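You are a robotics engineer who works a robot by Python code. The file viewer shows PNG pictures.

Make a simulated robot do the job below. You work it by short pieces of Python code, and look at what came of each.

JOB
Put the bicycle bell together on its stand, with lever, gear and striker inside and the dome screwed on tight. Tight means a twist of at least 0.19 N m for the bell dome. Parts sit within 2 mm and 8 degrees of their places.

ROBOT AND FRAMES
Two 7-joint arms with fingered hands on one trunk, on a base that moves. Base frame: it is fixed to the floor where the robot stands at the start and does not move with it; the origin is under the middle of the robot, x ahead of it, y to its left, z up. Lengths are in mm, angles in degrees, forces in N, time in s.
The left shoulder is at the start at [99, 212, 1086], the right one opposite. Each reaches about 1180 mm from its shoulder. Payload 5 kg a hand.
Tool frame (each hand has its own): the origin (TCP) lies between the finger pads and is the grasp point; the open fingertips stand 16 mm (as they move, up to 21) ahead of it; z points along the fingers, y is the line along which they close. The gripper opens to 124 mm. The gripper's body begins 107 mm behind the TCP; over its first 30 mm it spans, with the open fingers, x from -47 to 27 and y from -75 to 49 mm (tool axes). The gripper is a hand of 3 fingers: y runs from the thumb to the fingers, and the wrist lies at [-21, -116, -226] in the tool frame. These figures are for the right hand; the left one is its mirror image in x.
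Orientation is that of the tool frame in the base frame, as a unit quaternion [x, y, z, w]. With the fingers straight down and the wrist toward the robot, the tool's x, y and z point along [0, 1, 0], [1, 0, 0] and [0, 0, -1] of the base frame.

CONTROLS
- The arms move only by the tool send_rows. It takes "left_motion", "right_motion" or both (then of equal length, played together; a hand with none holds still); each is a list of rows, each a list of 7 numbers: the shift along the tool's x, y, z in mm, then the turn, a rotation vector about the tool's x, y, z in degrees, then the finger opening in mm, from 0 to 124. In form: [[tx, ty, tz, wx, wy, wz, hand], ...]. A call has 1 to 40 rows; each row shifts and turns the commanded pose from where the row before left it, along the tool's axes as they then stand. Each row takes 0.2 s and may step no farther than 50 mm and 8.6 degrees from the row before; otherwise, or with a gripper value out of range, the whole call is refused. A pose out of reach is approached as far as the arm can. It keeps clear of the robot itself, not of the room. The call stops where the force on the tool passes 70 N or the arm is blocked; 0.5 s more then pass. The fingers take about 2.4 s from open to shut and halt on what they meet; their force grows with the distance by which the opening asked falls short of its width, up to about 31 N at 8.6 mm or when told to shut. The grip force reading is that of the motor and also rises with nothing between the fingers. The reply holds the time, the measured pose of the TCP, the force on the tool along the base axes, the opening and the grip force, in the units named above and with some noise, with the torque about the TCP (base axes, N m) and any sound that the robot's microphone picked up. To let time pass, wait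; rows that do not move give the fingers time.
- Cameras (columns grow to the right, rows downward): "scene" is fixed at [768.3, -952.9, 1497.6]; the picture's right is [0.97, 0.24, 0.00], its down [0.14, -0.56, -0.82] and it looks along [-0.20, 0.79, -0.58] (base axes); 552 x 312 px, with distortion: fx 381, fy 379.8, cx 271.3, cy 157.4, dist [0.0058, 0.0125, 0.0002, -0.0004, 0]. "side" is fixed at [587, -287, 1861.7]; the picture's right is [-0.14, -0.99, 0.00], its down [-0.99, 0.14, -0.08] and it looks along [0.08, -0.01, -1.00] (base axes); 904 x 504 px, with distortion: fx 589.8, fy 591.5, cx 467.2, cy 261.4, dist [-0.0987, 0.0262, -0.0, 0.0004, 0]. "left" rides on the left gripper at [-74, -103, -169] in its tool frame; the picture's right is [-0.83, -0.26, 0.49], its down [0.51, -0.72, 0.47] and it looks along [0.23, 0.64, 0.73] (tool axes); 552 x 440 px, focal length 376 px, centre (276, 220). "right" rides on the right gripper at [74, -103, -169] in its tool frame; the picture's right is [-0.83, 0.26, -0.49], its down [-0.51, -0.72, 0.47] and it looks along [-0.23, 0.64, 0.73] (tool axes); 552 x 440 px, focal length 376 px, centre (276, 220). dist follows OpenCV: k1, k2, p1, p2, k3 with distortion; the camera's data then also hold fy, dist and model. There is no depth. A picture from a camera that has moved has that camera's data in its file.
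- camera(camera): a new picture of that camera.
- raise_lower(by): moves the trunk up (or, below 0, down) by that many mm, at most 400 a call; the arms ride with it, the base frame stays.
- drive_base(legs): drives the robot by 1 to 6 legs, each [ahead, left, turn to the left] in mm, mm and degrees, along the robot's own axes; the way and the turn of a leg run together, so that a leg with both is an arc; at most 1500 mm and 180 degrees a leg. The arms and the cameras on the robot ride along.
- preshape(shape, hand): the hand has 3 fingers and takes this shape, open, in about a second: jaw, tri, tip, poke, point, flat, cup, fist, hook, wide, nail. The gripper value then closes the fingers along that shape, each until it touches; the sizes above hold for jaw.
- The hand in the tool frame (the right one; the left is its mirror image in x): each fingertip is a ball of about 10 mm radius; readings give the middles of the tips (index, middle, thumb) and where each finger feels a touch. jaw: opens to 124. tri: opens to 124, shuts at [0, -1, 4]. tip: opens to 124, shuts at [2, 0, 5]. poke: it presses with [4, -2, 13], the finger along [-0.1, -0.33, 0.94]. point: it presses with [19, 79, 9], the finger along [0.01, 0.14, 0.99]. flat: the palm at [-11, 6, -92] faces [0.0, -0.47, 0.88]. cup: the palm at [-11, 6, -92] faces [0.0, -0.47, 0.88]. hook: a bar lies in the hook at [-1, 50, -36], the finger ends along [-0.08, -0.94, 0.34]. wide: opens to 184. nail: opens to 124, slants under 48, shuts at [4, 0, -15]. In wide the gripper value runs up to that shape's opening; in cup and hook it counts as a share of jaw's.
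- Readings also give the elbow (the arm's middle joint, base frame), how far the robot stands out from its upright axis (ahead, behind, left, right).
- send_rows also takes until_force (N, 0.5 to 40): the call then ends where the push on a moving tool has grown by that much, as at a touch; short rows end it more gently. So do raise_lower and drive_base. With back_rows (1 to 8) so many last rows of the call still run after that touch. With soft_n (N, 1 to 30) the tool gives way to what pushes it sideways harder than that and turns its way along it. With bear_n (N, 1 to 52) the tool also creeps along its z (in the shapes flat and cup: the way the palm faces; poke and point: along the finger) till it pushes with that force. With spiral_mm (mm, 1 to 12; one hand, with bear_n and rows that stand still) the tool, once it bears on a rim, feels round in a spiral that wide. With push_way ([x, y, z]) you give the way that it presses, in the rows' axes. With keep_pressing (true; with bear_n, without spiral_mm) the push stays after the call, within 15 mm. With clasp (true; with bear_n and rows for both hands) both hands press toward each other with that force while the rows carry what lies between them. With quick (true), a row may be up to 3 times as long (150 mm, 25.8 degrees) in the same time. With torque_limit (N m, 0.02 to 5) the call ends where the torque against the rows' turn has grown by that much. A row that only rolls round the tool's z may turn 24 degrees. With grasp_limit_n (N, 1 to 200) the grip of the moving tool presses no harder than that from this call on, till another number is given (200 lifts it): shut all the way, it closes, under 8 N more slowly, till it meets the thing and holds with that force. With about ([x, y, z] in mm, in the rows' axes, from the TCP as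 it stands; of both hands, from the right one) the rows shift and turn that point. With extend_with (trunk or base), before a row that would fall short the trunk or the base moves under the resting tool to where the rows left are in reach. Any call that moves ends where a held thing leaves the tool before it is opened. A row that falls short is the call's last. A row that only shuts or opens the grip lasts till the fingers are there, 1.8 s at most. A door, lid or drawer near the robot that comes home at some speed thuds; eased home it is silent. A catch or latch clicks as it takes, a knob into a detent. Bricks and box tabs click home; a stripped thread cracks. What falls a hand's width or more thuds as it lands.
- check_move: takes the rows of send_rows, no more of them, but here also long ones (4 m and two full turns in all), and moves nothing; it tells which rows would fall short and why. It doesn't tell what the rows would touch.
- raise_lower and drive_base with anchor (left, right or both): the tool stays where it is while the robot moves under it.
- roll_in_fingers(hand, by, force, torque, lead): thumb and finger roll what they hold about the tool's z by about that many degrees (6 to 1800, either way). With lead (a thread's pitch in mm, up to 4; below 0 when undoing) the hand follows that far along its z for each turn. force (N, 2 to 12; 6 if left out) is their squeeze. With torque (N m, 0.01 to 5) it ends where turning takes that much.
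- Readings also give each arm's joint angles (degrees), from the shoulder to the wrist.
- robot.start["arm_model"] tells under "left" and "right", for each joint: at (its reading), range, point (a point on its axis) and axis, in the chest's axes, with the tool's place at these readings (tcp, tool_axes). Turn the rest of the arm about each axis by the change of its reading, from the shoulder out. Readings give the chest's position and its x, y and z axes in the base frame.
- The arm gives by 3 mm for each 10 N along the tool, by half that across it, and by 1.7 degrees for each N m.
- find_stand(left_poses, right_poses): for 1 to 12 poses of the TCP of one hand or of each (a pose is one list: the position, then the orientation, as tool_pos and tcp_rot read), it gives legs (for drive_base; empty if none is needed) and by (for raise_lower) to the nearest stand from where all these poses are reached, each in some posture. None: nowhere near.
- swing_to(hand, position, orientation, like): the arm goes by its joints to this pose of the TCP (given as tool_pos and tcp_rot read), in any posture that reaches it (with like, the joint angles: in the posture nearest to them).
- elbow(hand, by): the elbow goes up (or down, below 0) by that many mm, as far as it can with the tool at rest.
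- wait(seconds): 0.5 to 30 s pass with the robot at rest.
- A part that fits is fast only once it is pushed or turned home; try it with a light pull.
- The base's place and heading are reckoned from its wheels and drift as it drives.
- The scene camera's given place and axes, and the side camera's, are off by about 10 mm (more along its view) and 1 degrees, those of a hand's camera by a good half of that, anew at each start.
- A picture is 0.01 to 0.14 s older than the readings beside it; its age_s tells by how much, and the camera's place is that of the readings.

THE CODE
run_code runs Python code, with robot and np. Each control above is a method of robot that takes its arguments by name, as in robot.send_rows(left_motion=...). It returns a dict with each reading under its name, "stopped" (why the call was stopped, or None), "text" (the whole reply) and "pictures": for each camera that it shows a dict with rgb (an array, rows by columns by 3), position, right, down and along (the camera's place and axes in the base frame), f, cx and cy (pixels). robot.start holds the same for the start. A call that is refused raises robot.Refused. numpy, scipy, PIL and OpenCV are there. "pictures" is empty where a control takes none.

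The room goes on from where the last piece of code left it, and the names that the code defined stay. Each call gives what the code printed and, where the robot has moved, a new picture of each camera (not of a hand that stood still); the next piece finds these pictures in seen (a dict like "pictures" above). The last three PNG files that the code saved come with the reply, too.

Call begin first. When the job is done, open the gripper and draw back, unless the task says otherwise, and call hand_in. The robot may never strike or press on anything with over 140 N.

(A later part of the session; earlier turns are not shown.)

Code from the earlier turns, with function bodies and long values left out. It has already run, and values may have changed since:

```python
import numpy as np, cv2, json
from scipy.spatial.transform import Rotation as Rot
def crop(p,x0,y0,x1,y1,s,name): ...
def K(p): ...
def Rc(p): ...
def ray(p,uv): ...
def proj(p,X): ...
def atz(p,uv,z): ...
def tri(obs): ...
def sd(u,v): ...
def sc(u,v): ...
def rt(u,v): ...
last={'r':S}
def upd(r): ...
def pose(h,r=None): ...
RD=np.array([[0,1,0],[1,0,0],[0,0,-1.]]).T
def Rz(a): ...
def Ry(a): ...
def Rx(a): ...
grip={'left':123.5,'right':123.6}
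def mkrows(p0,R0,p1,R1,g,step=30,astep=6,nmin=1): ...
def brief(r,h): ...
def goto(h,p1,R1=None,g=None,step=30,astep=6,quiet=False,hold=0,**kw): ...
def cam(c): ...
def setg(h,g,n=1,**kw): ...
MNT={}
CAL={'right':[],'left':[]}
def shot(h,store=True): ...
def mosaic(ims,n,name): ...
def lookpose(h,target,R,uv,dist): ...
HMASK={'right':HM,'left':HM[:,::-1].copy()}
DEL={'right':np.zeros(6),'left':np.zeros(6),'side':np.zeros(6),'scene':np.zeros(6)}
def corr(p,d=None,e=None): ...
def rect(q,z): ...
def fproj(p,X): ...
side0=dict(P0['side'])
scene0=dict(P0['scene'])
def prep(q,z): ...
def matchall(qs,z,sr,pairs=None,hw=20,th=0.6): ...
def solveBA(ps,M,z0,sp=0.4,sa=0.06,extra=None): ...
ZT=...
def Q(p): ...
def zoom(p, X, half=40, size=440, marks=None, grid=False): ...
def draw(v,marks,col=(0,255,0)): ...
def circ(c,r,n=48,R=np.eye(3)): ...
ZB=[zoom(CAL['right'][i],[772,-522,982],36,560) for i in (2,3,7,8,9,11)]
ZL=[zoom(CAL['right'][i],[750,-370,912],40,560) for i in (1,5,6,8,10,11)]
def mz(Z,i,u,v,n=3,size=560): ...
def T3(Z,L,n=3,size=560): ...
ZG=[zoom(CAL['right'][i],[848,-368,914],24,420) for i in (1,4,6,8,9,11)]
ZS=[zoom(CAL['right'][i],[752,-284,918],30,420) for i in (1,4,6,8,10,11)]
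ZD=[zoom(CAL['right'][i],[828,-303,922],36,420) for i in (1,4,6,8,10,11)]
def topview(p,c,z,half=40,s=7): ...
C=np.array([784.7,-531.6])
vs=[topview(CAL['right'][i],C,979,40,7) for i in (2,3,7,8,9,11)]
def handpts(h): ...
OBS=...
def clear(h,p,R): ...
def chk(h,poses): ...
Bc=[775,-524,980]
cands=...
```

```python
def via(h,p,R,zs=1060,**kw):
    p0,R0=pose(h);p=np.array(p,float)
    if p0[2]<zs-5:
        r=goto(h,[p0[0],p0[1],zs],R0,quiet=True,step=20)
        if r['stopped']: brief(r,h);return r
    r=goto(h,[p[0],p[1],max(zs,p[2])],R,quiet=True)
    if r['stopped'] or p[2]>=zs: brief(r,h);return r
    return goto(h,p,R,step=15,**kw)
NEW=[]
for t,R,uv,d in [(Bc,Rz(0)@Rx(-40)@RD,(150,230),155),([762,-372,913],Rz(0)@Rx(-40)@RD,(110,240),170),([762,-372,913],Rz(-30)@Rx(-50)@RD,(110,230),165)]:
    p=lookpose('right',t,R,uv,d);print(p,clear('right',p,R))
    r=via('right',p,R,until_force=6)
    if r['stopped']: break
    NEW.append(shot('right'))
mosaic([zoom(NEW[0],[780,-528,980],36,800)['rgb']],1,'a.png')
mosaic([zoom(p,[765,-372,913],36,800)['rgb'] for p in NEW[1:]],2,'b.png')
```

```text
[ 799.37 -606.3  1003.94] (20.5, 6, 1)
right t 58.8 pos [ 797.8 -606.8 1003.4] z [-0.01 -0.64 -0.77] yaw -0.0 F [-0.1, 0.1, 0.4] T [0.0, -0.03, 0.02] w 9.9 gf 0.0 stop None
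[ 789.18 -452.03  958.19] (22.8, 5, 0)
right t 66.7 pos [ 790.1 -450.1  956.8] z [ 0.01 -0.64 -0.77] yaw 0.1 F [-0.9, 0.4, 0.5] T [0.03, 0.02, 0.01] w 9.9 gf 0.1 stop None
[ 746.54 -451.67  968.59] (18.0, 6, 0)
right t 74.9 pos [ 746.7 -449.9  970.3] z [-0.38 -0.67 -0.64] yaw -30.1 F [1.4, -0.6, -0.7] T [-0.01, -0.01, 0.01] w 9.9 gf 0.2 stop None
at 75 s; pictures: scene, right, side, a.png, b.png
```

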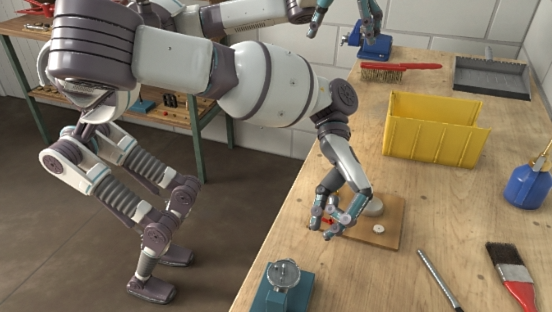

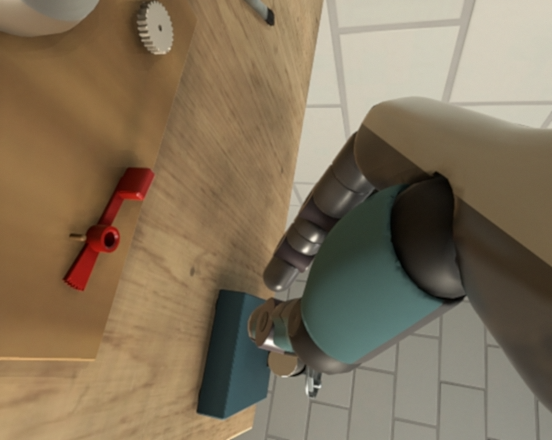

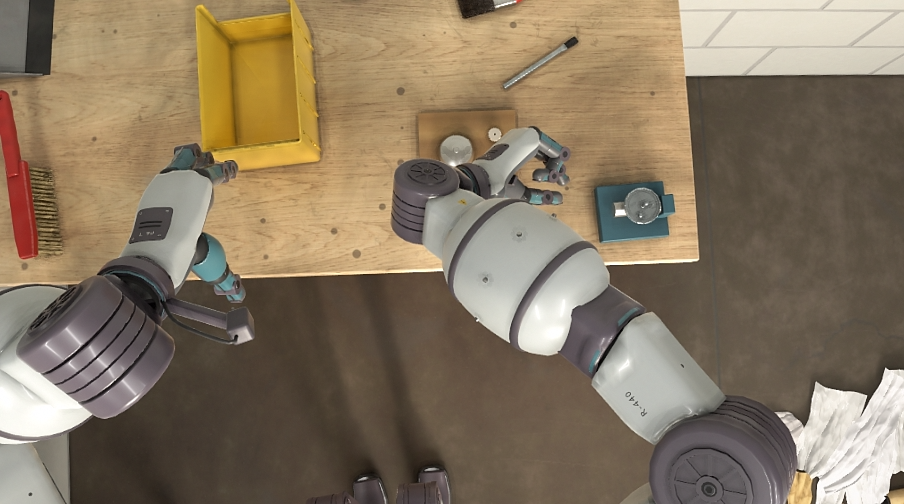

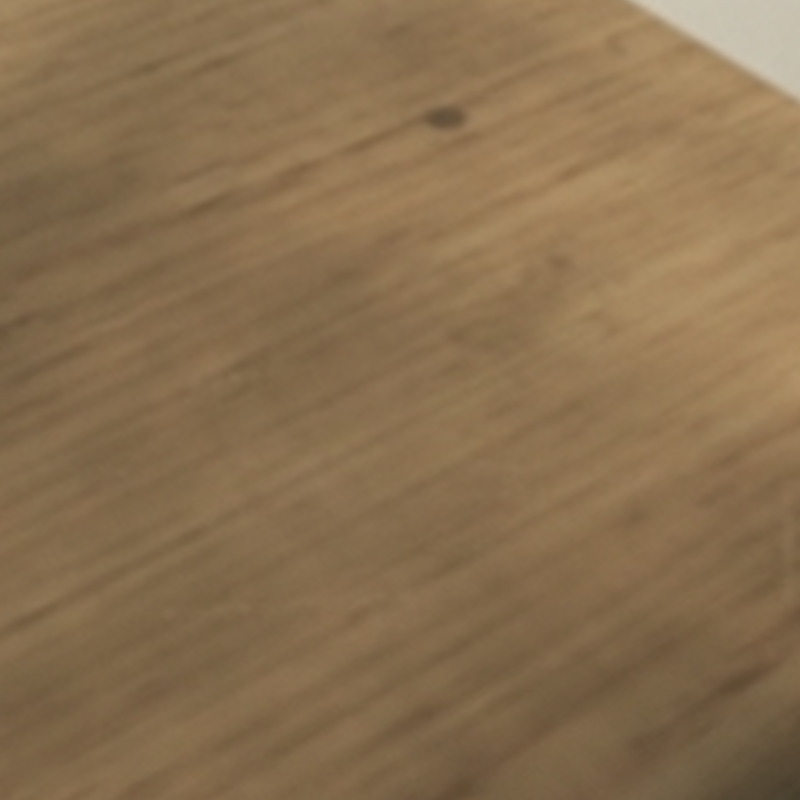

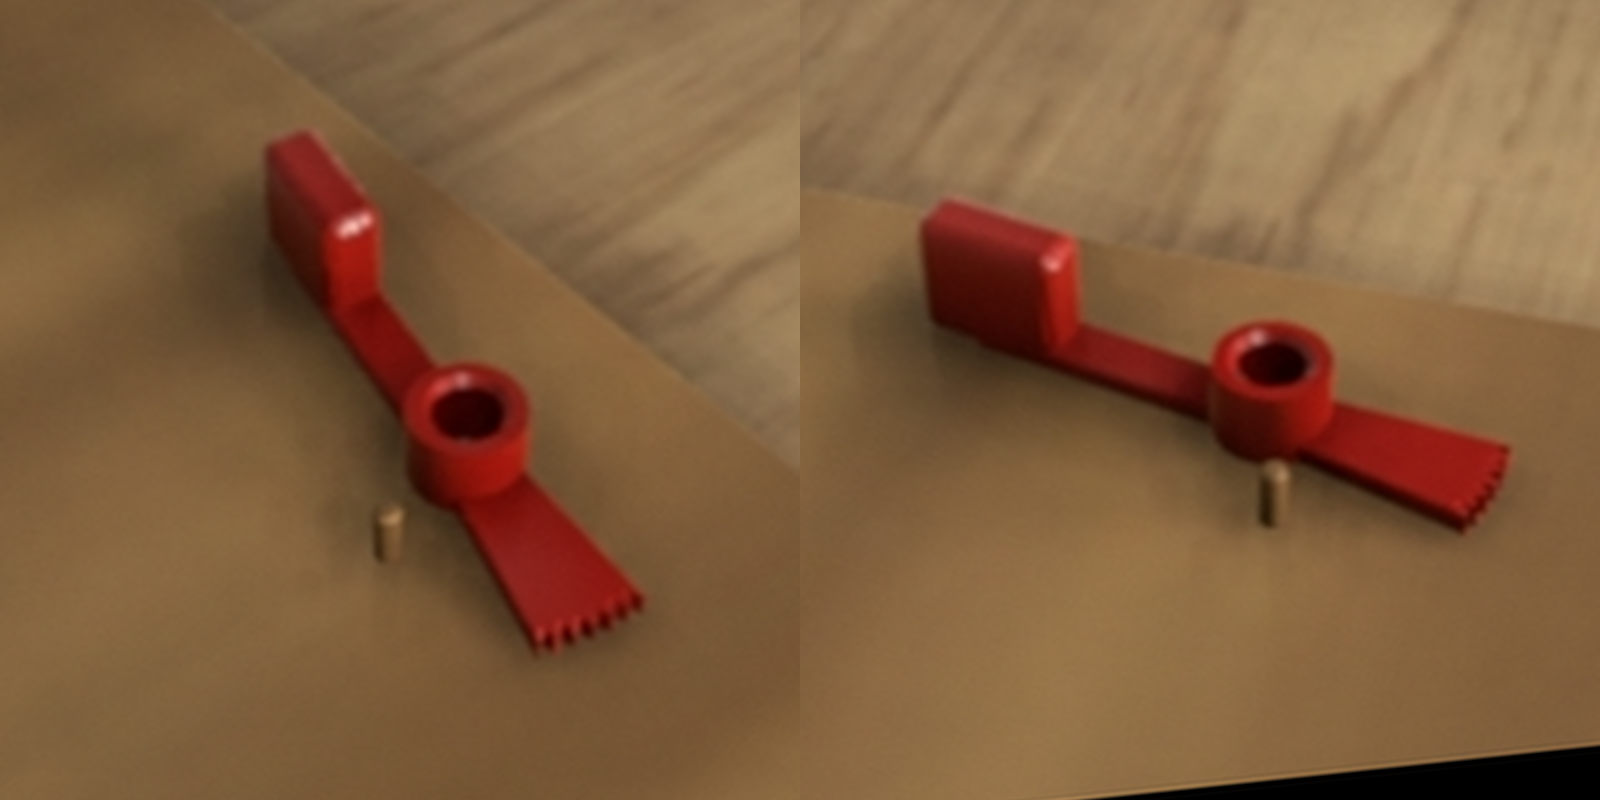

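```python
print(last['r']['text'])
# clearance of the path that was driven, against the stand's old place
pa,Ra=CAL['right'][11]['tp'],CAL['right'][11]['tR'];pb,Rb=NEW[0]['tp'],NEW[0]['tR']
rv=Rot.from_matrix(Ra.T@Rb).as_rotvec()
print([clear('right',[*(pa[:2]+(pb[:2]-pa[:2])*s),1060],Ra@Rot.from_rotvec(rv*s).as_matrix())[0] for s in np.linspace(0,1,9)])
print([clear('right',[*pb[:2],z],Rb)[0] for z in np.linspace(1060,pb[2],5)])
p,R=pose('right')
r=goto('right',[p[0],p[1]+10,1080],R,step=20)
r=goto('right',[660,-470,1110],RD)
s1=robot.camera(camera='side')['pictures']['side'];s1['h']='side'
mosaic([NEW[0]['rgb'],NEW[1]['rgb']],2,'a.png')
mosaic([cv2.resize(x['rgb'][0:300,380:740],None,fx=2.4,fy=2.4,interpolation=cv2.INTER_CUBIC) for x in (side0,s1)],2,'b.png')
```

```text
t: 75.4
left_tool_pos: [714.3, -28.4, 1196.2]
left_tcp_rot: [0.706, 0.708, 0.0, -0.001]
left_wrist_force: [0.3, -0.7, 0.1]
left_mean force: [-0.19, 0.37, 0.18]
left_wrist_torque: [-0.03, 0.0, -0.02]
left_grip_width: 123.5
left_grip_force: 0.0
left_shape: jaw
left_fingertips: [[-8.8, 71.3, 3.2], [15.6, 71.5, 4.7], [0.7, -72.4, 2.2]]
left_joint angles: [133.9, 20.6, -56.2, 101.1, 65.1, -115.1, 66.7]
left_elbow: [551.6, 353.8, 1167.9]
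right_tool_pos: [746.7, -449.9, 970.4]
right_tcp_rot: [0.786, 0.452, -0.364, 0.214]
right_wrist_force: [-0.4, -0.3, 0.6]
right_mean force: [0.08, 0.01, 0.24]
right_wrist_torque: [-0.01, -0.01, -0.02]
right_grip_width: 9.9
right_grip_force: 0.1
right_shape: tip
right_fingertips: [[3.2, 15.1, 5.1], [-13.4, -4.4, -57.6], [-0.5, -15.9, 3.4]]
right_joint angles: [-13.8, 139.7, 38.7, 103.0, 66.5, -98.2, 63.9]
right_elbow: [406.9, -502.7, 1310.1]
trunk travel left (down, up): [-275.0, 288.0]
robot x, y, heading: [-2.8, 1.1, -0.0]
stands out: [839.0, 297.0, 439.0, 601.0]
chest position: [83.0, 0.7, 1098.1]
chest axes: [[0.8076, 0.0, -0.5897], [0.0, 1.0, 0.0], [0.5897, 0.0, 0.8076]]
[66.1, 66.8, 68.1, 68.5, 69.2, 70.4, 70.9, 71.8, 72.9]
[72.9, 59.2, 45.7, 32.6, 20.4]
right t 77.2 pos [ 744.9 -440.  1079.5] z [-0.38 -0.67 -0.64] yaw -30.0 F [0.5, 0.1, -0.5] T [0.01, -0.02, 0.01] w 9.9 gf 0.1 stop None
right t 79.7 pos [ 661.4 -468.5 1111.2] z [-0.01 -0.   -1.  ] yaw 0.2 F [-0.7, 0.0, -0.2] T [-0.04, 0.01, -0.01] w 9.9 gf 0.0 stop None
at 80 s; pictures: scene, right, side, a.png, b.png
```

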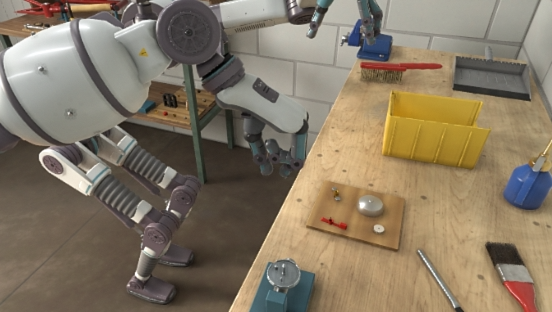

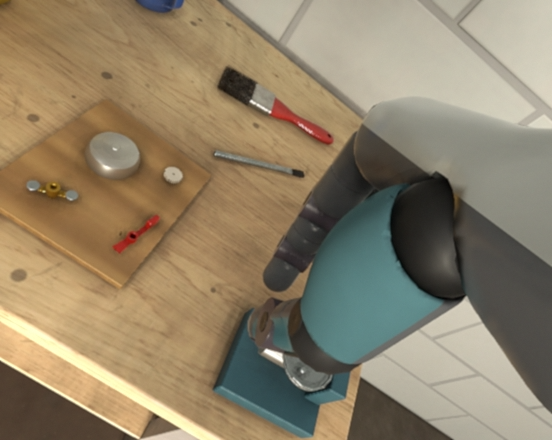

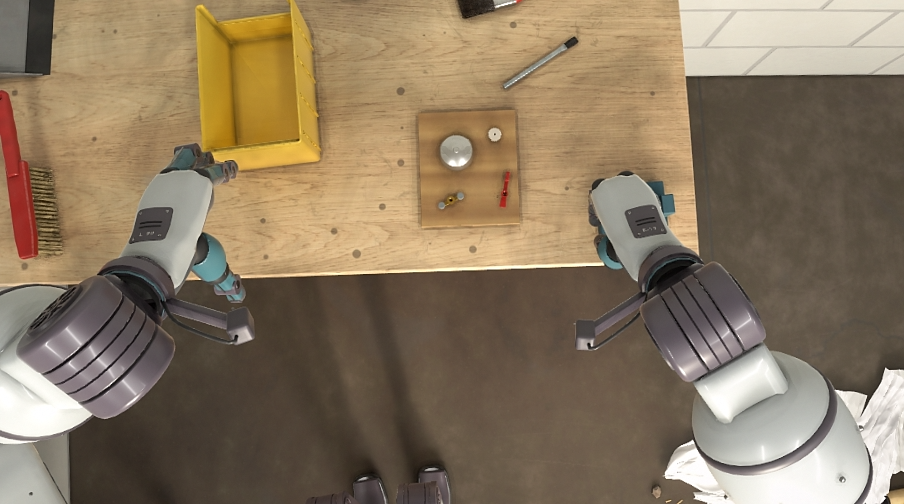

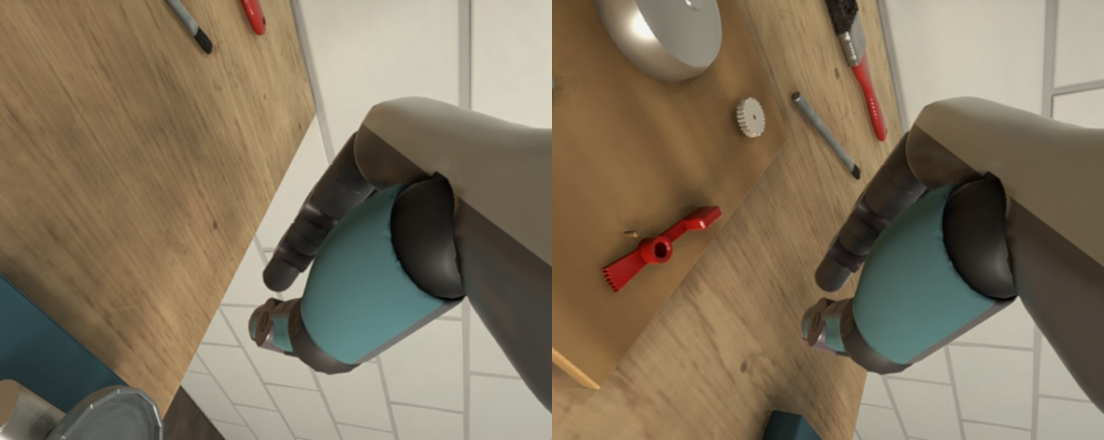

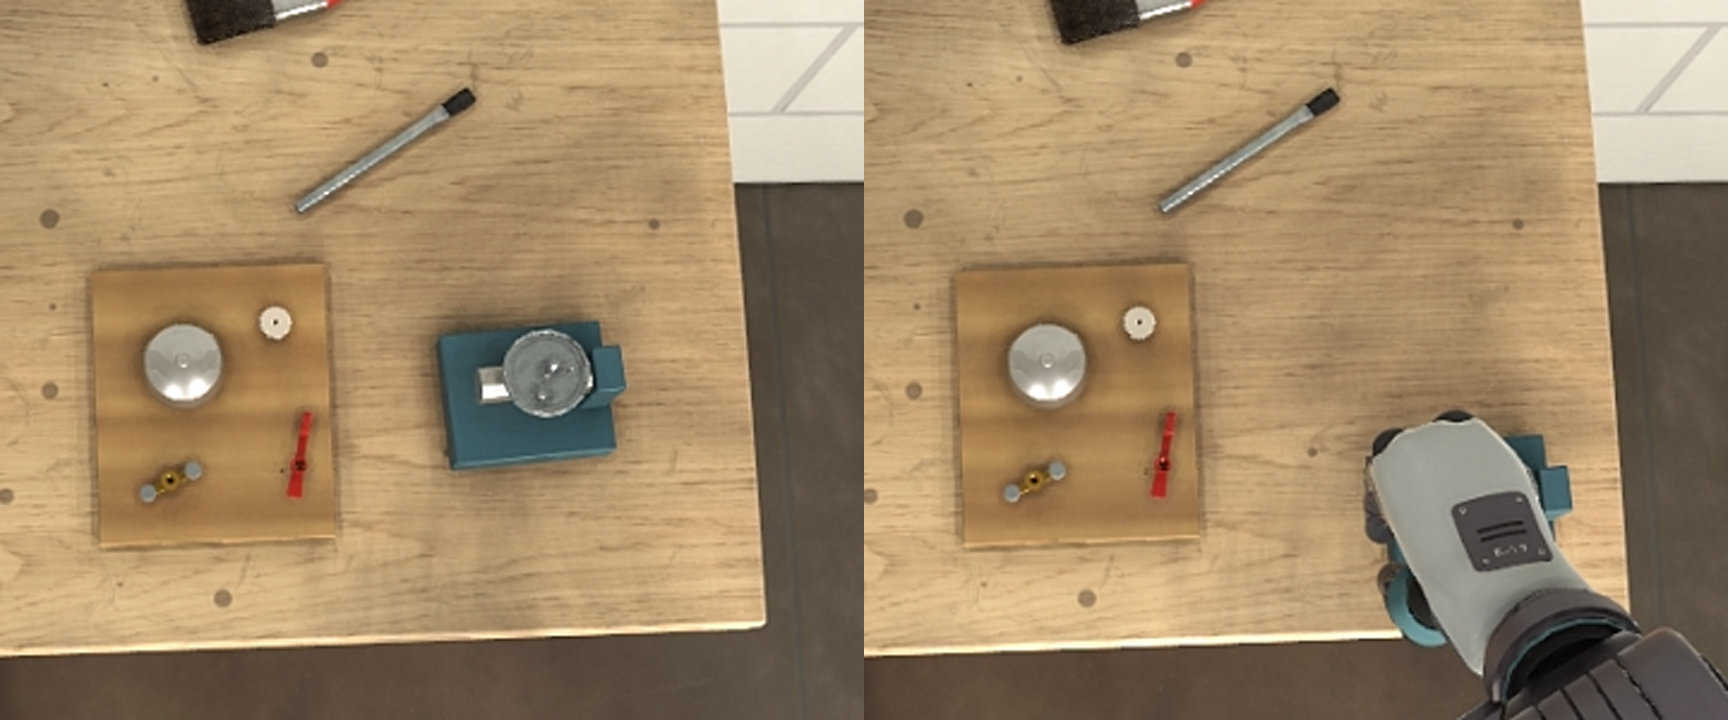

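```python
print(atz(Q(side0),(640.5,205.5),980),atz(Q(side0),(608,155),980))
sh=atz(Q(side0),(640.5,205.5),980)-atz(Q(side0),(608,155),980);print(sh)
OBS0=list(OBS)
for k in (5,6,7,8): OBS[k]=(np.array(OBS0[k][0])+sh-[3,3,0],np.array(OBS0[k][1])+sh+[3,3,0])
Bn=np.array([780,-529,980])+sh
plan=[(Bn,Rz(0)@RD,(160,230),235),(Bn,Rz(45)@Rx(10)@RD,(160,230),225),(Bn,Rz(0)@Ry(-22)@RD,(160,230),230),(Bn,Rz(0)@Rx(-40)@RD,(140,230),165),(Bn,Rz(-25)@Rx(-45)@RD,(130,230),160),(Bn,Rz(-30)@Ry(18)@RD,(150,220),215)]
NB=[]
for t,R,uv,d in plan:
    p=lookpose('right',t,R,uv,d)
    while clear('right',p,R)[0]<25:
        d+=3;p=lookpose('right',t,R,uv,d)
    print(p,d,clear('right',p,R))
    r=via('right',p,R,until_force=6)
    if r['stopped']: break
    NB.append(shot('right'))
ZB=[zoom(p,Bn+[3,-2,3],36,560) for p in NB]
mosaic([v['rgb'] for v in ZB],3,'a.png')
```

```text
[ 700.58 -568.    980.  ] [ 783.8  -531.89  980.  ]
[-83.22 -36.11   0.  ]
[ 676.57 -641.22 1015.57] 238 (26.6, 6, 0)
right t 83.8 pos [ 677.6 -640.7 1016.9] z [ 0. -0. -1.] yaw -0.1 F [-0.1, 0.0, 0.1] T [-0.01, -0.02, -0.01] w 9.9 gf 0.0 stop None
[ 737.83 -640.6  1008.54] 246 (26.7, 6, 1)
right t 90.2 pos [ 734.7 -639.8 1006.1] z [-0.12  0.12 -0.98] yaw 44.9 F [-0.3, 0.2, 0.3] T [0.02, -0.01, 0.0] w 9.9 gf 0.0 stop None
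[ 659.12 -641.3  1009.61] 245 (26.8, 6, 0)
right t 96.5 pos [ 659.6 -639.4 1010.7] z [ 0.38  0.01 -0.93] yaw 0.1 F [-0.4, -0.7, -0.7] T [0.01, 0.0, 0.01] w 9.9 gf 0.0 stop None
[ 717.85 -644.15 1013.58] 165 (28.2, 6, 1)
right t 102.5 pos [ 715.5 -644.3 1013.5] z [-0.   -0.64 -0.77] yaw -0.0 F [-0.5, 0.6, 0.8] T [0.02, -0.02, 0.03] w 9.9 gf 0.1 stop None
[ 685.69 -648.7  1019.9 ] 160 (34.1, 6, 1)
right t 107.4 pos [ 684.9 -647.4 1020.4] z [-0.3  -0.64 -0.71] yaw -25.1 F [-0.4, -0.7, -0.3] T [-0.02, 0.02, -0.01] w 9.9 gf 0.0 stop None
[ 646.83 -633.16 1014.47] 233 (27.0, 6, 0)
right t 113.2 pos [ 646.6 -634.9 1015.2] z [-0.26  0.15 -0.95] yaw -30.2 F [-0.2, -0.8, -0.6] T [0.02, -0.04, -0.01] w 9.9 gf 0.2 stop None
at 114 s; pictures: scene, right, side, a.png
```

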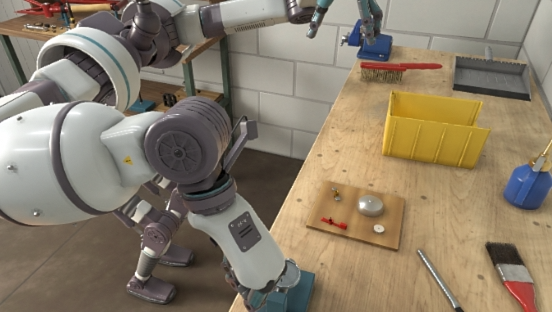

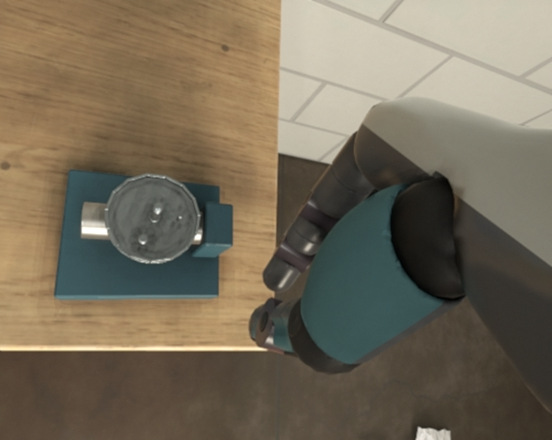

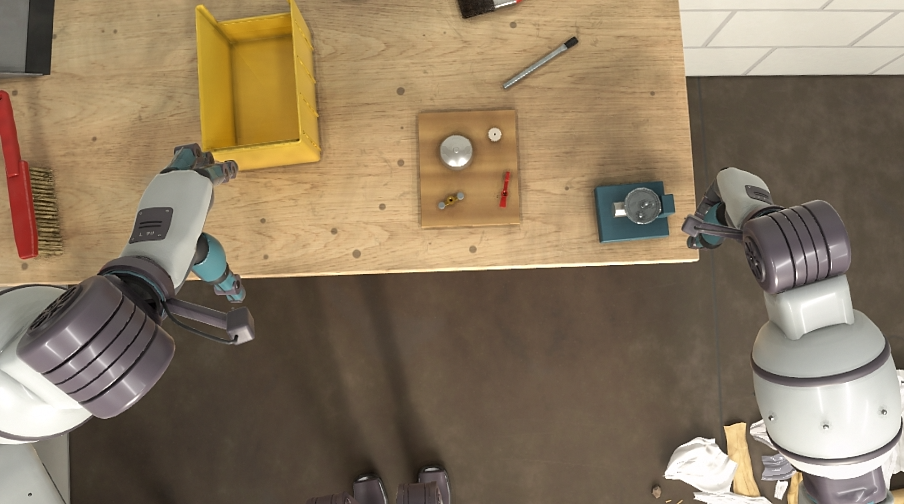

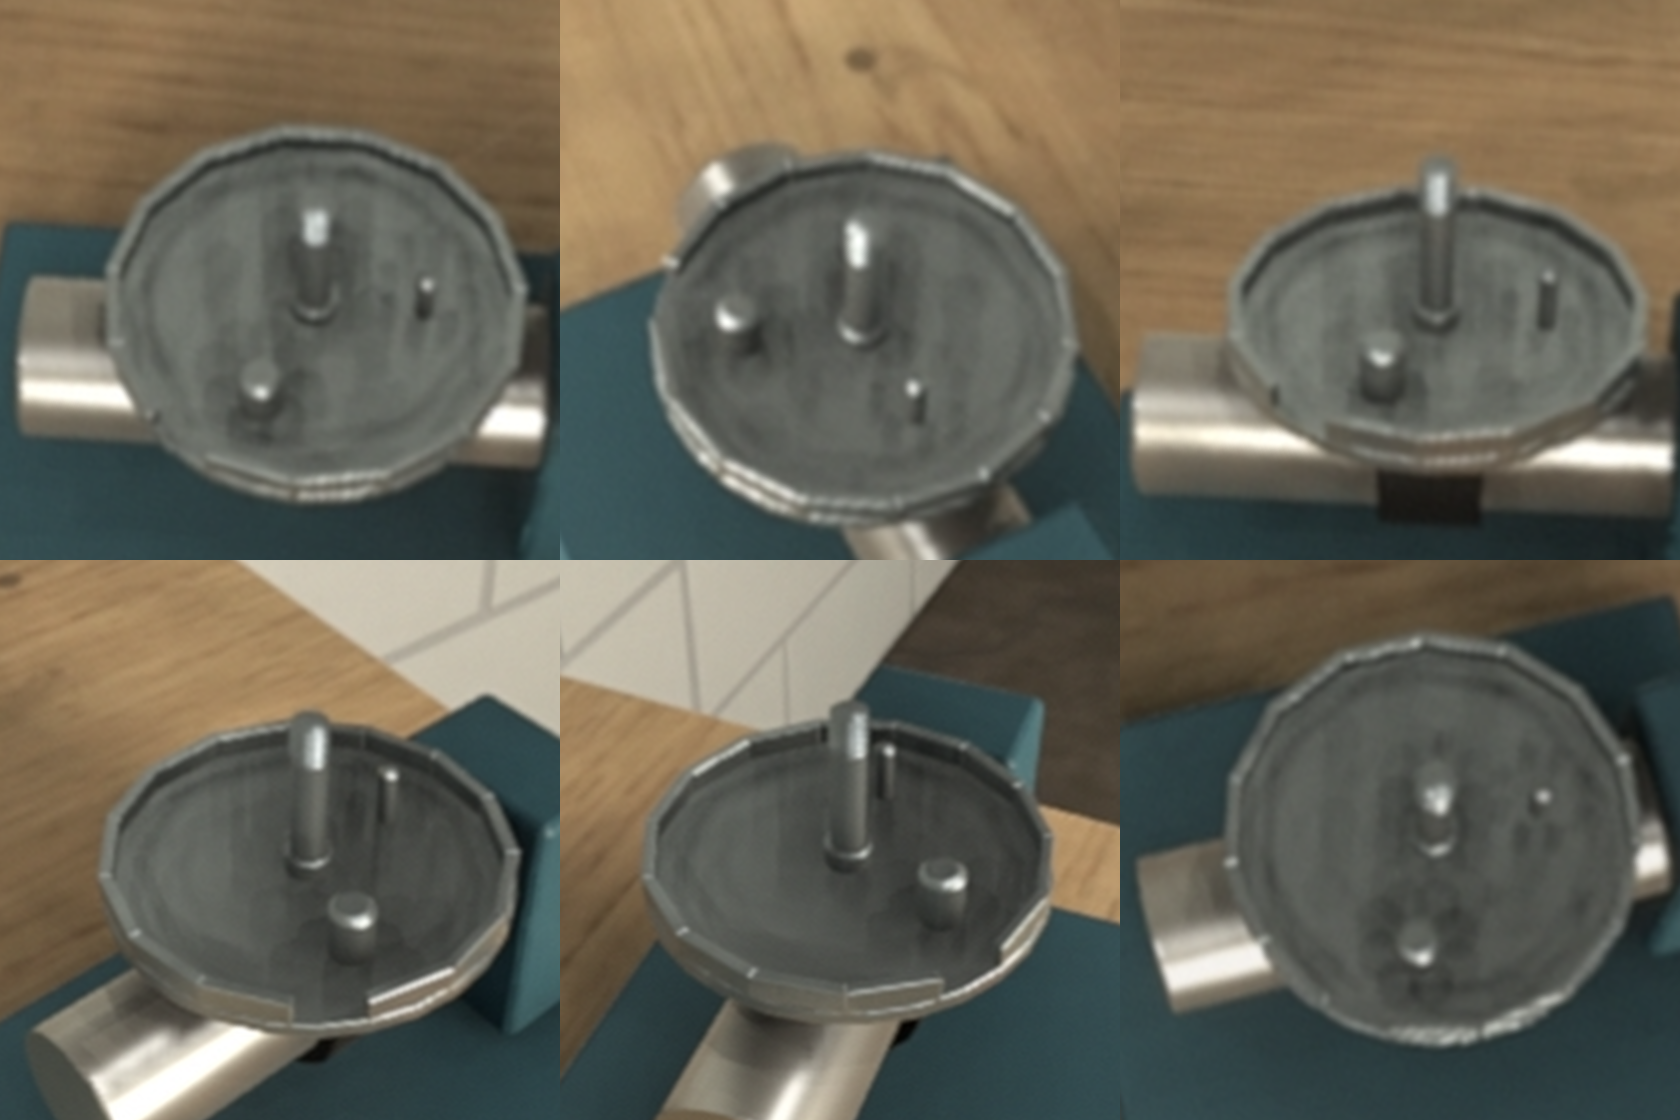

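```python
print('post top',T3(ZB,[(317,207),(859,218),(1440,161),(310,719),(849,708),(1436,780)]))
print('post foot',T3(ZB,[(314,305),(860,328),(1437,313),(308,856),(849,849),(1437,838)]))
print('lpin top',T3(ZB,[(260,372),(738,305),(1384,342),(352,905),(942,870),(1416,935)]))
print('gpin top',T3(ZB,[(428,280),(914,383),(1549,271),(389,769),(886,747),(1542,794)]))
print('gpin foot',T3(ZB,[(424,316),(918,418),(1545,327),(387,820),(885,795)]))
print('notch L outer top',T3(ZB,[(152,418),(1273,385),(293,1003),(943,984)]))
print('notch R outer top',T3(ZB,[(206,460),(1326,427),(369,1003),(1003,950)]))
print('notch L outer bot',T3(ZB,[(1273,403),(293,1022),(943,1003)]))
print('pillar top corner',T3(ZB,[(487,695),(866,667)]),T3(ZB,[(552,828),(1040,704)]))
vs=[topview(p,Bn[:2]+[3,-2],976,40,7) for p in NB]
mosaic([v['rgb'] for v in vs],3,'a.png')
```

```text
post top (array([ 699.98, -571.7 , 1000.62]), array([0.78, 0.84, 0.49, 0.76, 0.16, 0.9 ]))
post foot (array([ 699.87, -571.96,  977.31]), array([0.45, 0.38, 0.22, 0.48, 0.15, 0.42]))
lpin top (array([ 686.  , -565.12,  983.53]), array([0.26, 0.69, 0.26, 1.04, 0.33, 1.05]))
gpin top (array([ 699.28, -586.17,  984.6 ]), array([0.24, 0.44, 0.23, 0.69, 0.19, 0.4 ]))
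gpin foot (array([ 699.34, -586.3 ,  975.6 ]), array([0.25, 1.07, 0.25, 0.99, 0.14]))
notch L outer top (array([ 681.66, -551.51,  979.09]), array([0.17, 0.9 , 0.42, 0.74]))
notch R outer top (array([ 675.85, -558.57,  978.53]), array([0.21, 0.04, 0.35, 0.24]))
notch L outer bot (array([ 681.53, -551.33,  976.15]), array([1.06, 0.55, 0.85]))
pillar top corner (array([ 715.31, -629.8 ,  966.38]), array([0.56, 0.56])) (array([ 678.44, -595.2 ,  986.18]), array([3.48, 3.48]))
at 114 s; pictures: a.png
```

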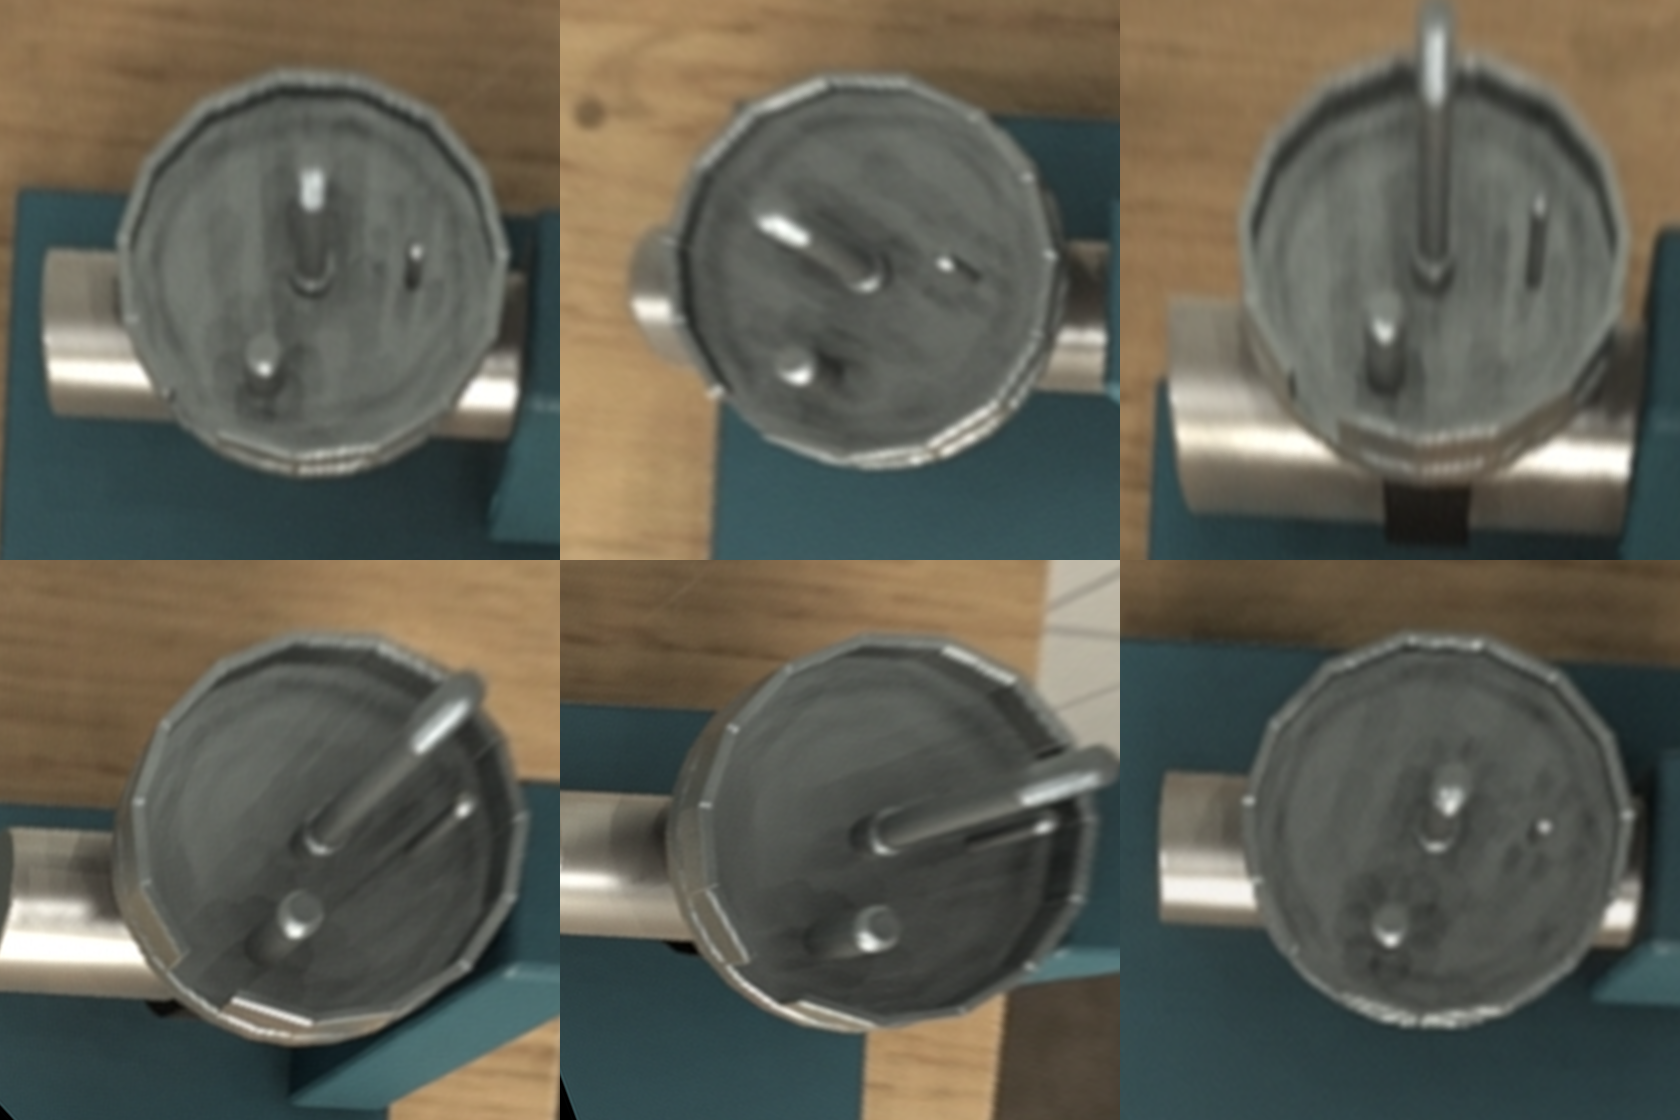

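```python
POST=np.array([699.9,-571.9]);LPIN=np.array([686.0,-565.1]);GPIN=np.array([699.3,-586.25]);ZF=975.6
sh=np.array([-84.8,-40.3,0])
for k in (5,6,7,8): OBS[k]=(np.array(OBS0[k][0])+sh,np.array(OBS0[k][1])+sh)
OBS[6]=(np.array([685,-634,900]),np.array([718,-530,972]))
OBS[0]=([618,-675,800],[1400,800,901])
r=via('right',[520,-720,1130],RD,zs=1100)
r=upd(robot.preshape(shape='tip',hand='left'));setg('left',10,2)
RO=np.array([[-1,0,0],[0,0,-1],[0,-1,0.]]).T
print(np.linalg.det(RO))
planL=[([790,-330,910],Rz(-20)@RD,(390,220),380),([790,-330,910],Rz(-60)@RD,(390,220),330),([760,-420,910],Rz(-60)@Ry(-15)@RD,(390,220),340),([720,-520,930],Rz(-90)@Ry(-25)@RD,(400,220),330),([720,-520,930],Rz(-50)@Rx(20)@Ry(-25)@RD,(400,220),330),([700,-572,985],RO,(470,220),260)]
PL=[]
for t,R,uv,d in planL:
    p=lookpose('left',t,R,uv,d);PL.append((p,R));print(p,clear('left',p,R),p+R@[21,-116,-226])
print(chk('left',PL))
```

```text
right t 117.0 pos [ 518.1 -719.2 1129.2] z [-0. -0. -1.] yaw -0.2 F [-0.2, 0.2, 0.7] T [0.03, 0.02, 0.03] w 9.9 gf 0.1 stop None
1.0
[ 723.11 -221.15 1061.77] (125.2, 3, 0) [ 621.29 -161.74 1287.77]
[ 821.26 -227.44 1019.64] (68.5, 9, 5) [ 781.45 -116.48 1245.64]
[ 774.81 -288.53 1003.71] (59.7, 3, 1) [ 707.73 -130.34 1191.98]
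[ 805.22 -409.72 1001.73] (59.0, 4, 1) [ 826.22 -209.07 1157.53]
[ 691.67 -399.81 1026.55] (95.7, 4, 1) [ 536.99 -267.68 1180.14]
[ 582.69 -512.81  997.57] (49.0, 0, 6) [ 561.69 -286.81 1113.57]
every row is in reach
left fingertips at the last pose, as now bent (base frame): [[585.0, -518.0, 983.0], [570.0, -456.0, 1002.0], [582.0, -517.0, 1014.0]]
at 121 s; pictures: scene, right, left, side
```

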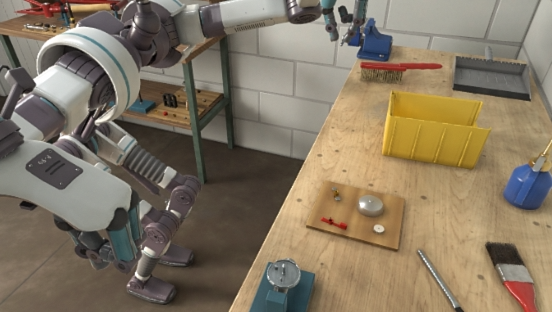

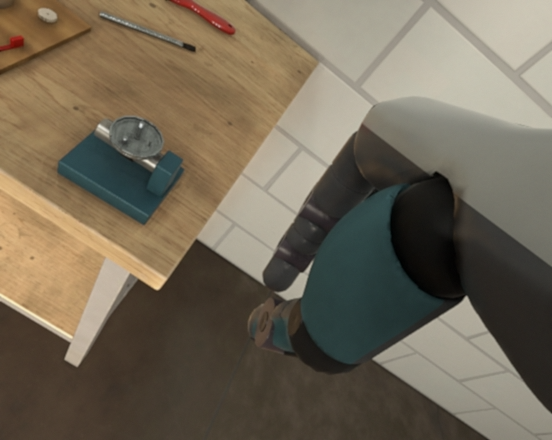

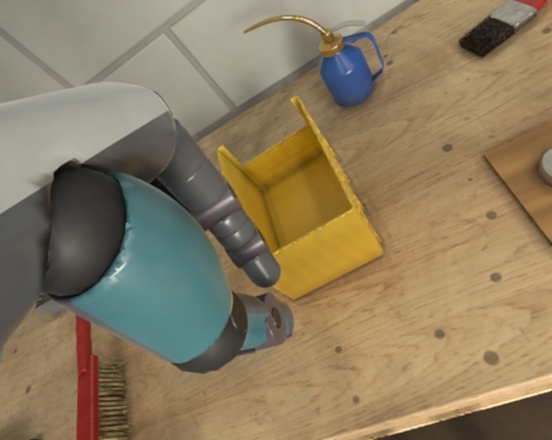

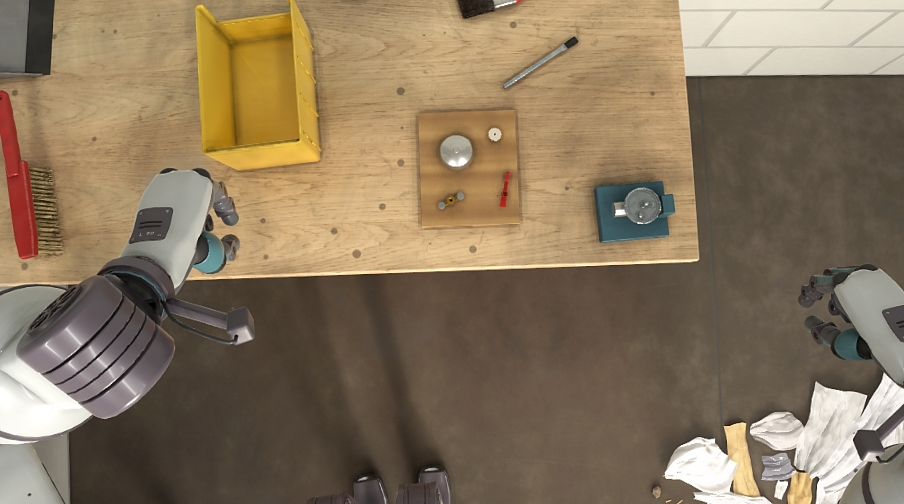

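```python
for k,(p,R) in enumerate(PL[:5]):
    r=goto('left',p+[-15,0,35],R);print(r['left_elbow'],r['left_joint angles'])
    if r['stopped']: break
    shot('left')
mosaic([p['rgb'] for p in CAL['left']],3,'a.png')
```

```text
left t 122.9 pos [ 706.7 -223.1 1098.5] z [-0. -0. -1.] yaw -19.8 F [0.6, 0.2, -0.1] T [-0.03, -0.02, 0.01] w 8.7 gf 0.1 stop None
[565.3, 258.6, 1187.4] [137.8, 9.6, -73.9, 95.3, 69.3, -91.3, 63.9]
left t 125.4 pos [ 807.6 -226.1 1053.1] z [ 0.  0. -1.] yaw -60.3 F [-0.7, 0.2, 0.5] T [0.01, 0.0, 0.0] w 8.7 gf 0.2 stop None
[577.2, 248.0, 1120.2] [128.8, 8.6, -68.9, 75.8, 82.8, -74.7, 6.4]
left t 126.9 pos [ 759.7 -291.8 1040.7] z [ 0.13 -0.22 -0.97] yaw -60.1 F [-0.4, 0.1, 0.5] T [-0.03, 0.01, 0.01] w 8.7 gf 0.1 stop None
[574.8, 266.1, 1072.1] [123.9, 10.4, -69.0, 90.0, 70.7, -61.4, 19.9]
left t 129.1 pos [ 790.5 -408.  1035.9] z [ 0.   -0.42 -0.91] yaw -89.8 F [0.3, -1.0, -0.3] T [0.01, 0.04, 0.04] w 8.7 gf 0.1 stop None
[572.3, 139.0, 1050.5] [120.0, -4.9, -63.4, 60.1, 102.1, -55.9, -34.3]
left t 131.9 pos [ 677.4 -397.7 1060. ] z [ 0.51 -0.13 -0.85] yaw -59.1 F [-0.3, -0.5, 0.4] T [-0.04, 0.02, 0.0] w 8.7 gf 0.1 stop None
[568.6, 172.8, 1187.8] [138.9, -0.3, -85.7, 99.3, 43.1, -64.7, 51.8]
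at 132 s; pictures: scene, left, side, a.png
```

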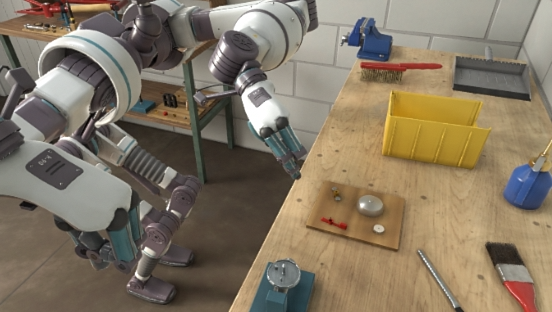

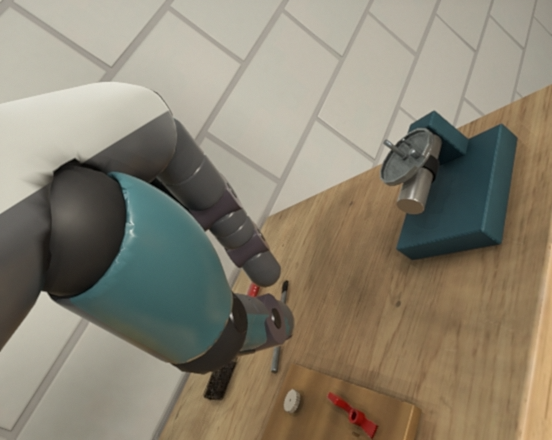

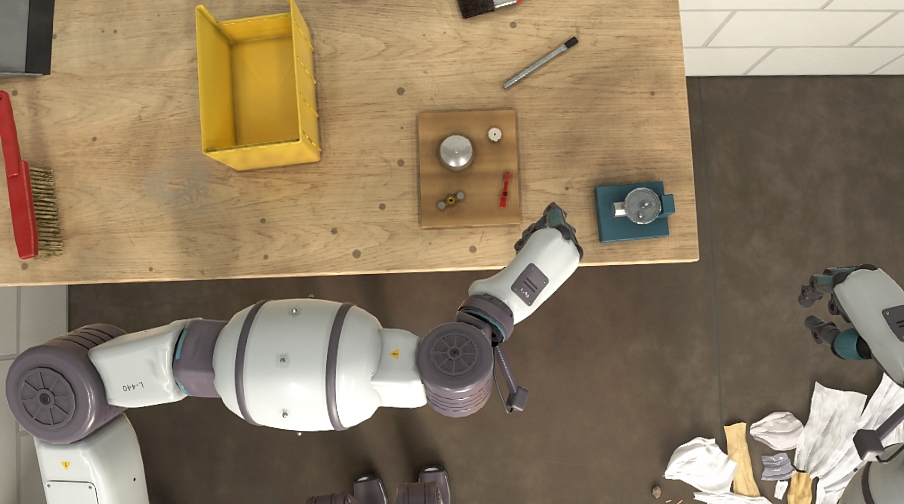

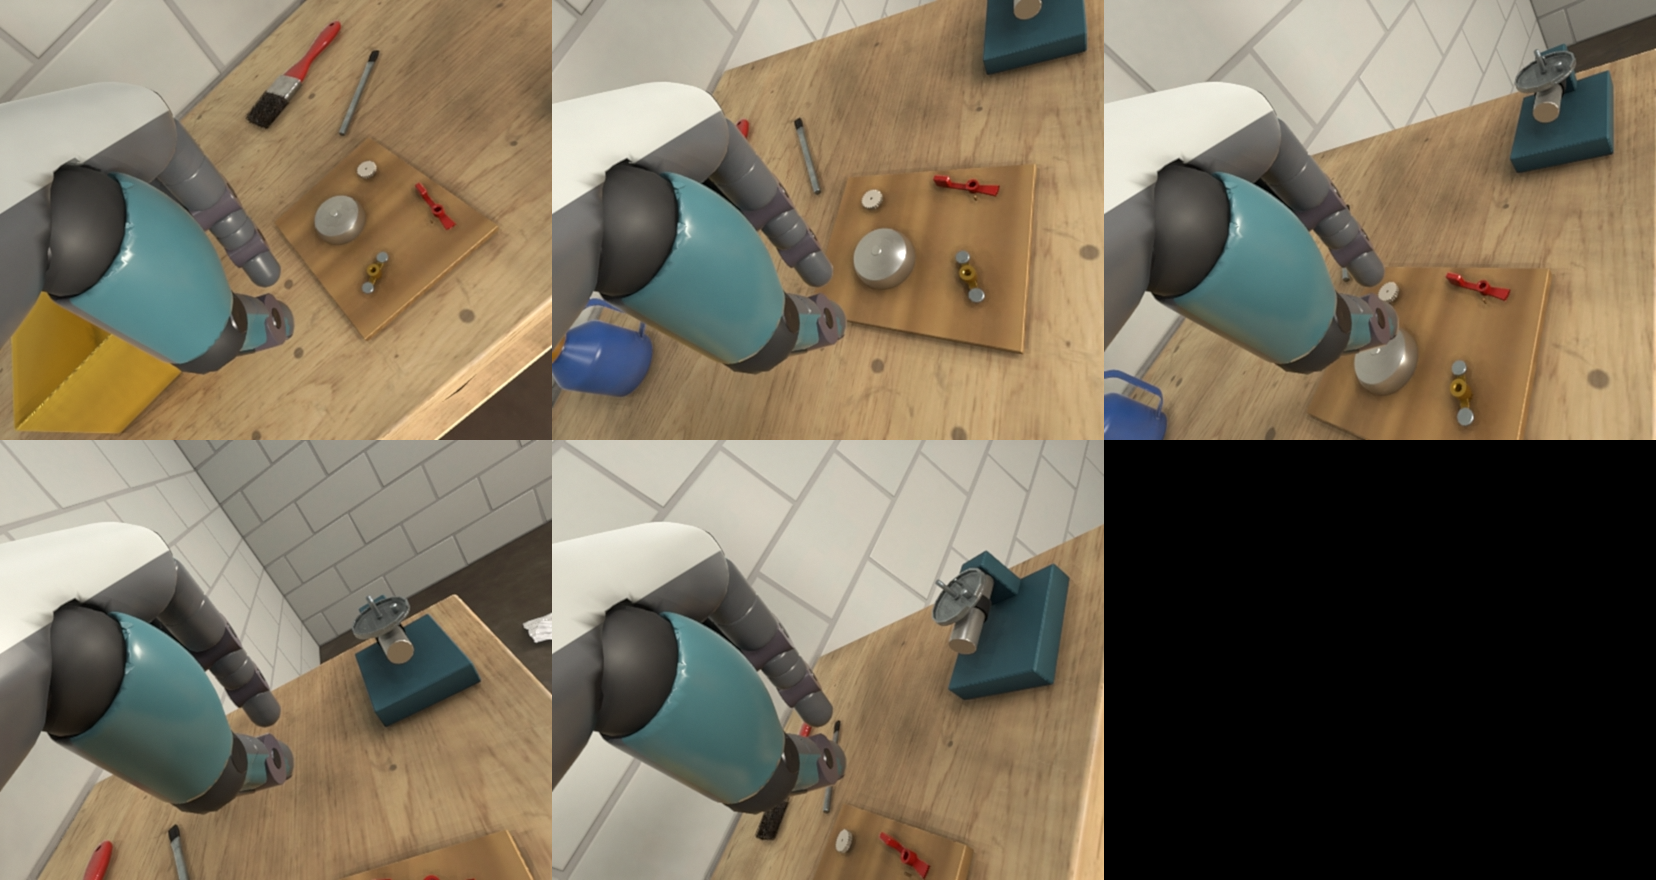

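```python
pO,_=PL[5]
r=goto('left',pO+[-10,20,60],RO);print(r['left_elbow'],r['left_joint angles'])
shot('left')
r=goto('left',pO+[0,0,0],RO,until_force=6);print(r['left_elbow'],r['left_joint angles'])
shot('left')
HML=np.ones((440,552),np.uint8)
cv2.fillPoly(HML,[np.array([[0,95],[140,72],[175,95],[200,150],[290,255],[305,325],[280,360],[215,385],[170,375],[60,320],[0,380]])],0)
HMASK['left']=HML
ps=CAL['right']+CAL['left']+[side0,scene0]
E=np.array([p.get('E',np.zeros(6)) for p in ps])
for sr in (14,5):
    qs=[corr(p,e=E[i]) for i,p in enumerate(ps)]
    M=matchall(qs,ZT,sr,pairs=lambda a,b:(a+b)%2==0 or b>=len(CAL['right']),th=0.65)
    D,ZT,E=solveBA(ps,M,ZT,sp=0.5,sa=0.07);DEL.update(D)
print(np.bincount(M[:,:2].astype(int).ravel()))
print(E[12:])
```

```text
left t 139.1 pos [ 572.3 -493.4 1057.9] z [ 0.   -1.   -0.01] yaw 76.1 F [0.2, 0.6, 0.3] T [0.01, -0.02, -0.02] w 8.7 gf 0.1 stop None
[505.6, 146.6, 1329.7] [158.9, -4.1, -110.4, 96.8, 127.8, -14.3, 173.7]
left t 142.6 pos [ 582.6 -513.   998.4] z [-0. -1.  0.] yaw -135.1 F [-0.3, 0.4, -0.2] T [-0.01, -0.02, -0.02] w 8.7 gf 0.0 stop None
[518.5, 117.5, 1290.8] [154.4, -7.4, -113.6, 94.2, 125.8, -10.6, 172.7]
n 5679 med res 0.09109710028219135 z 900.857972331813 +- 0.2506663349110555
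right [ 1.93  3.35 -0.7   0.71  0.24  0.23] [0.24 0.24 0.32 0.03 0.02 0.03]
left [ 3.71  5.02  7.37  0.07 -0.25  0.49] [0.32 0.28 0.42 0.04 0.04 0.04]
side [ 2.78 -3.93  8.58 -0.66 -0.12  0.22] [0.94 0.92 1.02 0.08 0.08 0.08]
scene [ 7.93 -0.19 -7.67 -1.1  -0.1  -0.13] [0.66 0.65 0.85 0.07 0.08 0.07]
E rms [0.52 0.49 0.48 0.04 0.04 0.05]
n 5805 med res 0.06440169184344362 z 900.8259154704377 +- 0.24895779930247477
right [ 1.96  3.31 -0.9   0.72  0.23  0.23] [0.24 0.24 0.31 0.03 0.02 0.03]
left [ 3.66  4.9   7.11  0.03 -0.26  0.5 ] [0.32 0.27 0.42 0.04 0.04 0.04]
side [ 3.63 -3.58  7.91 -0.65 -0.19  0.21] [0.97 0.97 1.02 0.08 0.08 0.08]
scene [ 7.76 -0.44 -8.14 -1.1  -0.1  -0.15] [0.66 0.64 0.85 0.07 0.08 0.07]
E rms [0.51 0.48 0.49 0.04 0.04 0.05]
[ 456  262  435  392  146  451  486  305  476  305  262  224  271  251  381  410  443  469  158   13  133  929  673  519  271  561   16   10 1096
  806]
[[ 0.55  1.08  0.12  0.   -0.02  0.12]
 [ 1.45  0.07  0.14 -0.02 -0.06 -0.  ]
 [ 0.    0.24 -0.35  0.   -0.04  0.01]
 [-0.2  -0.16  0.82  0.    0.01  0.04]
 [-0.66 -0.45 -0.04  0.06 -0.1  -0.04]
 [-0.64  0.08  0.57 -0.04  0.03  0.05]
 [ 0.9   0.14  0.28 -0.01 -0.02  0.01]
 [ 0.15  0.24 -0.08  0.02 -0.    0.02]
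 [-0.51  0.14  0.1   0.02  0.03  0.07]
 [-0.25  0.18 -0.92  0.07 -0.    0.01]
 [ 0.19  0.81  0.   -0.08 -0.06 -0.  ]
 [ 0.41 -1.42  0.51 -0.04 -0.   -0.07]
 [-0.21  0.3   0.61  0.04  0.02  0.06]
 [ 0.05  0.29  0.39 -0.06  0.03  0.02]
 [ 0.18 -0.51  0.63 -0.1  -0.05 -0.01]
 [ 0.23  0.17 -0.08  0.02 -0.02  0.01]
 [ 0.01 -0.01 -0.    0.    0.   -0.  ]
 [ 0.02  0.    0.   -0.01 -0.    0.  ]]
at 143 s; pictures: scene, left, side
```

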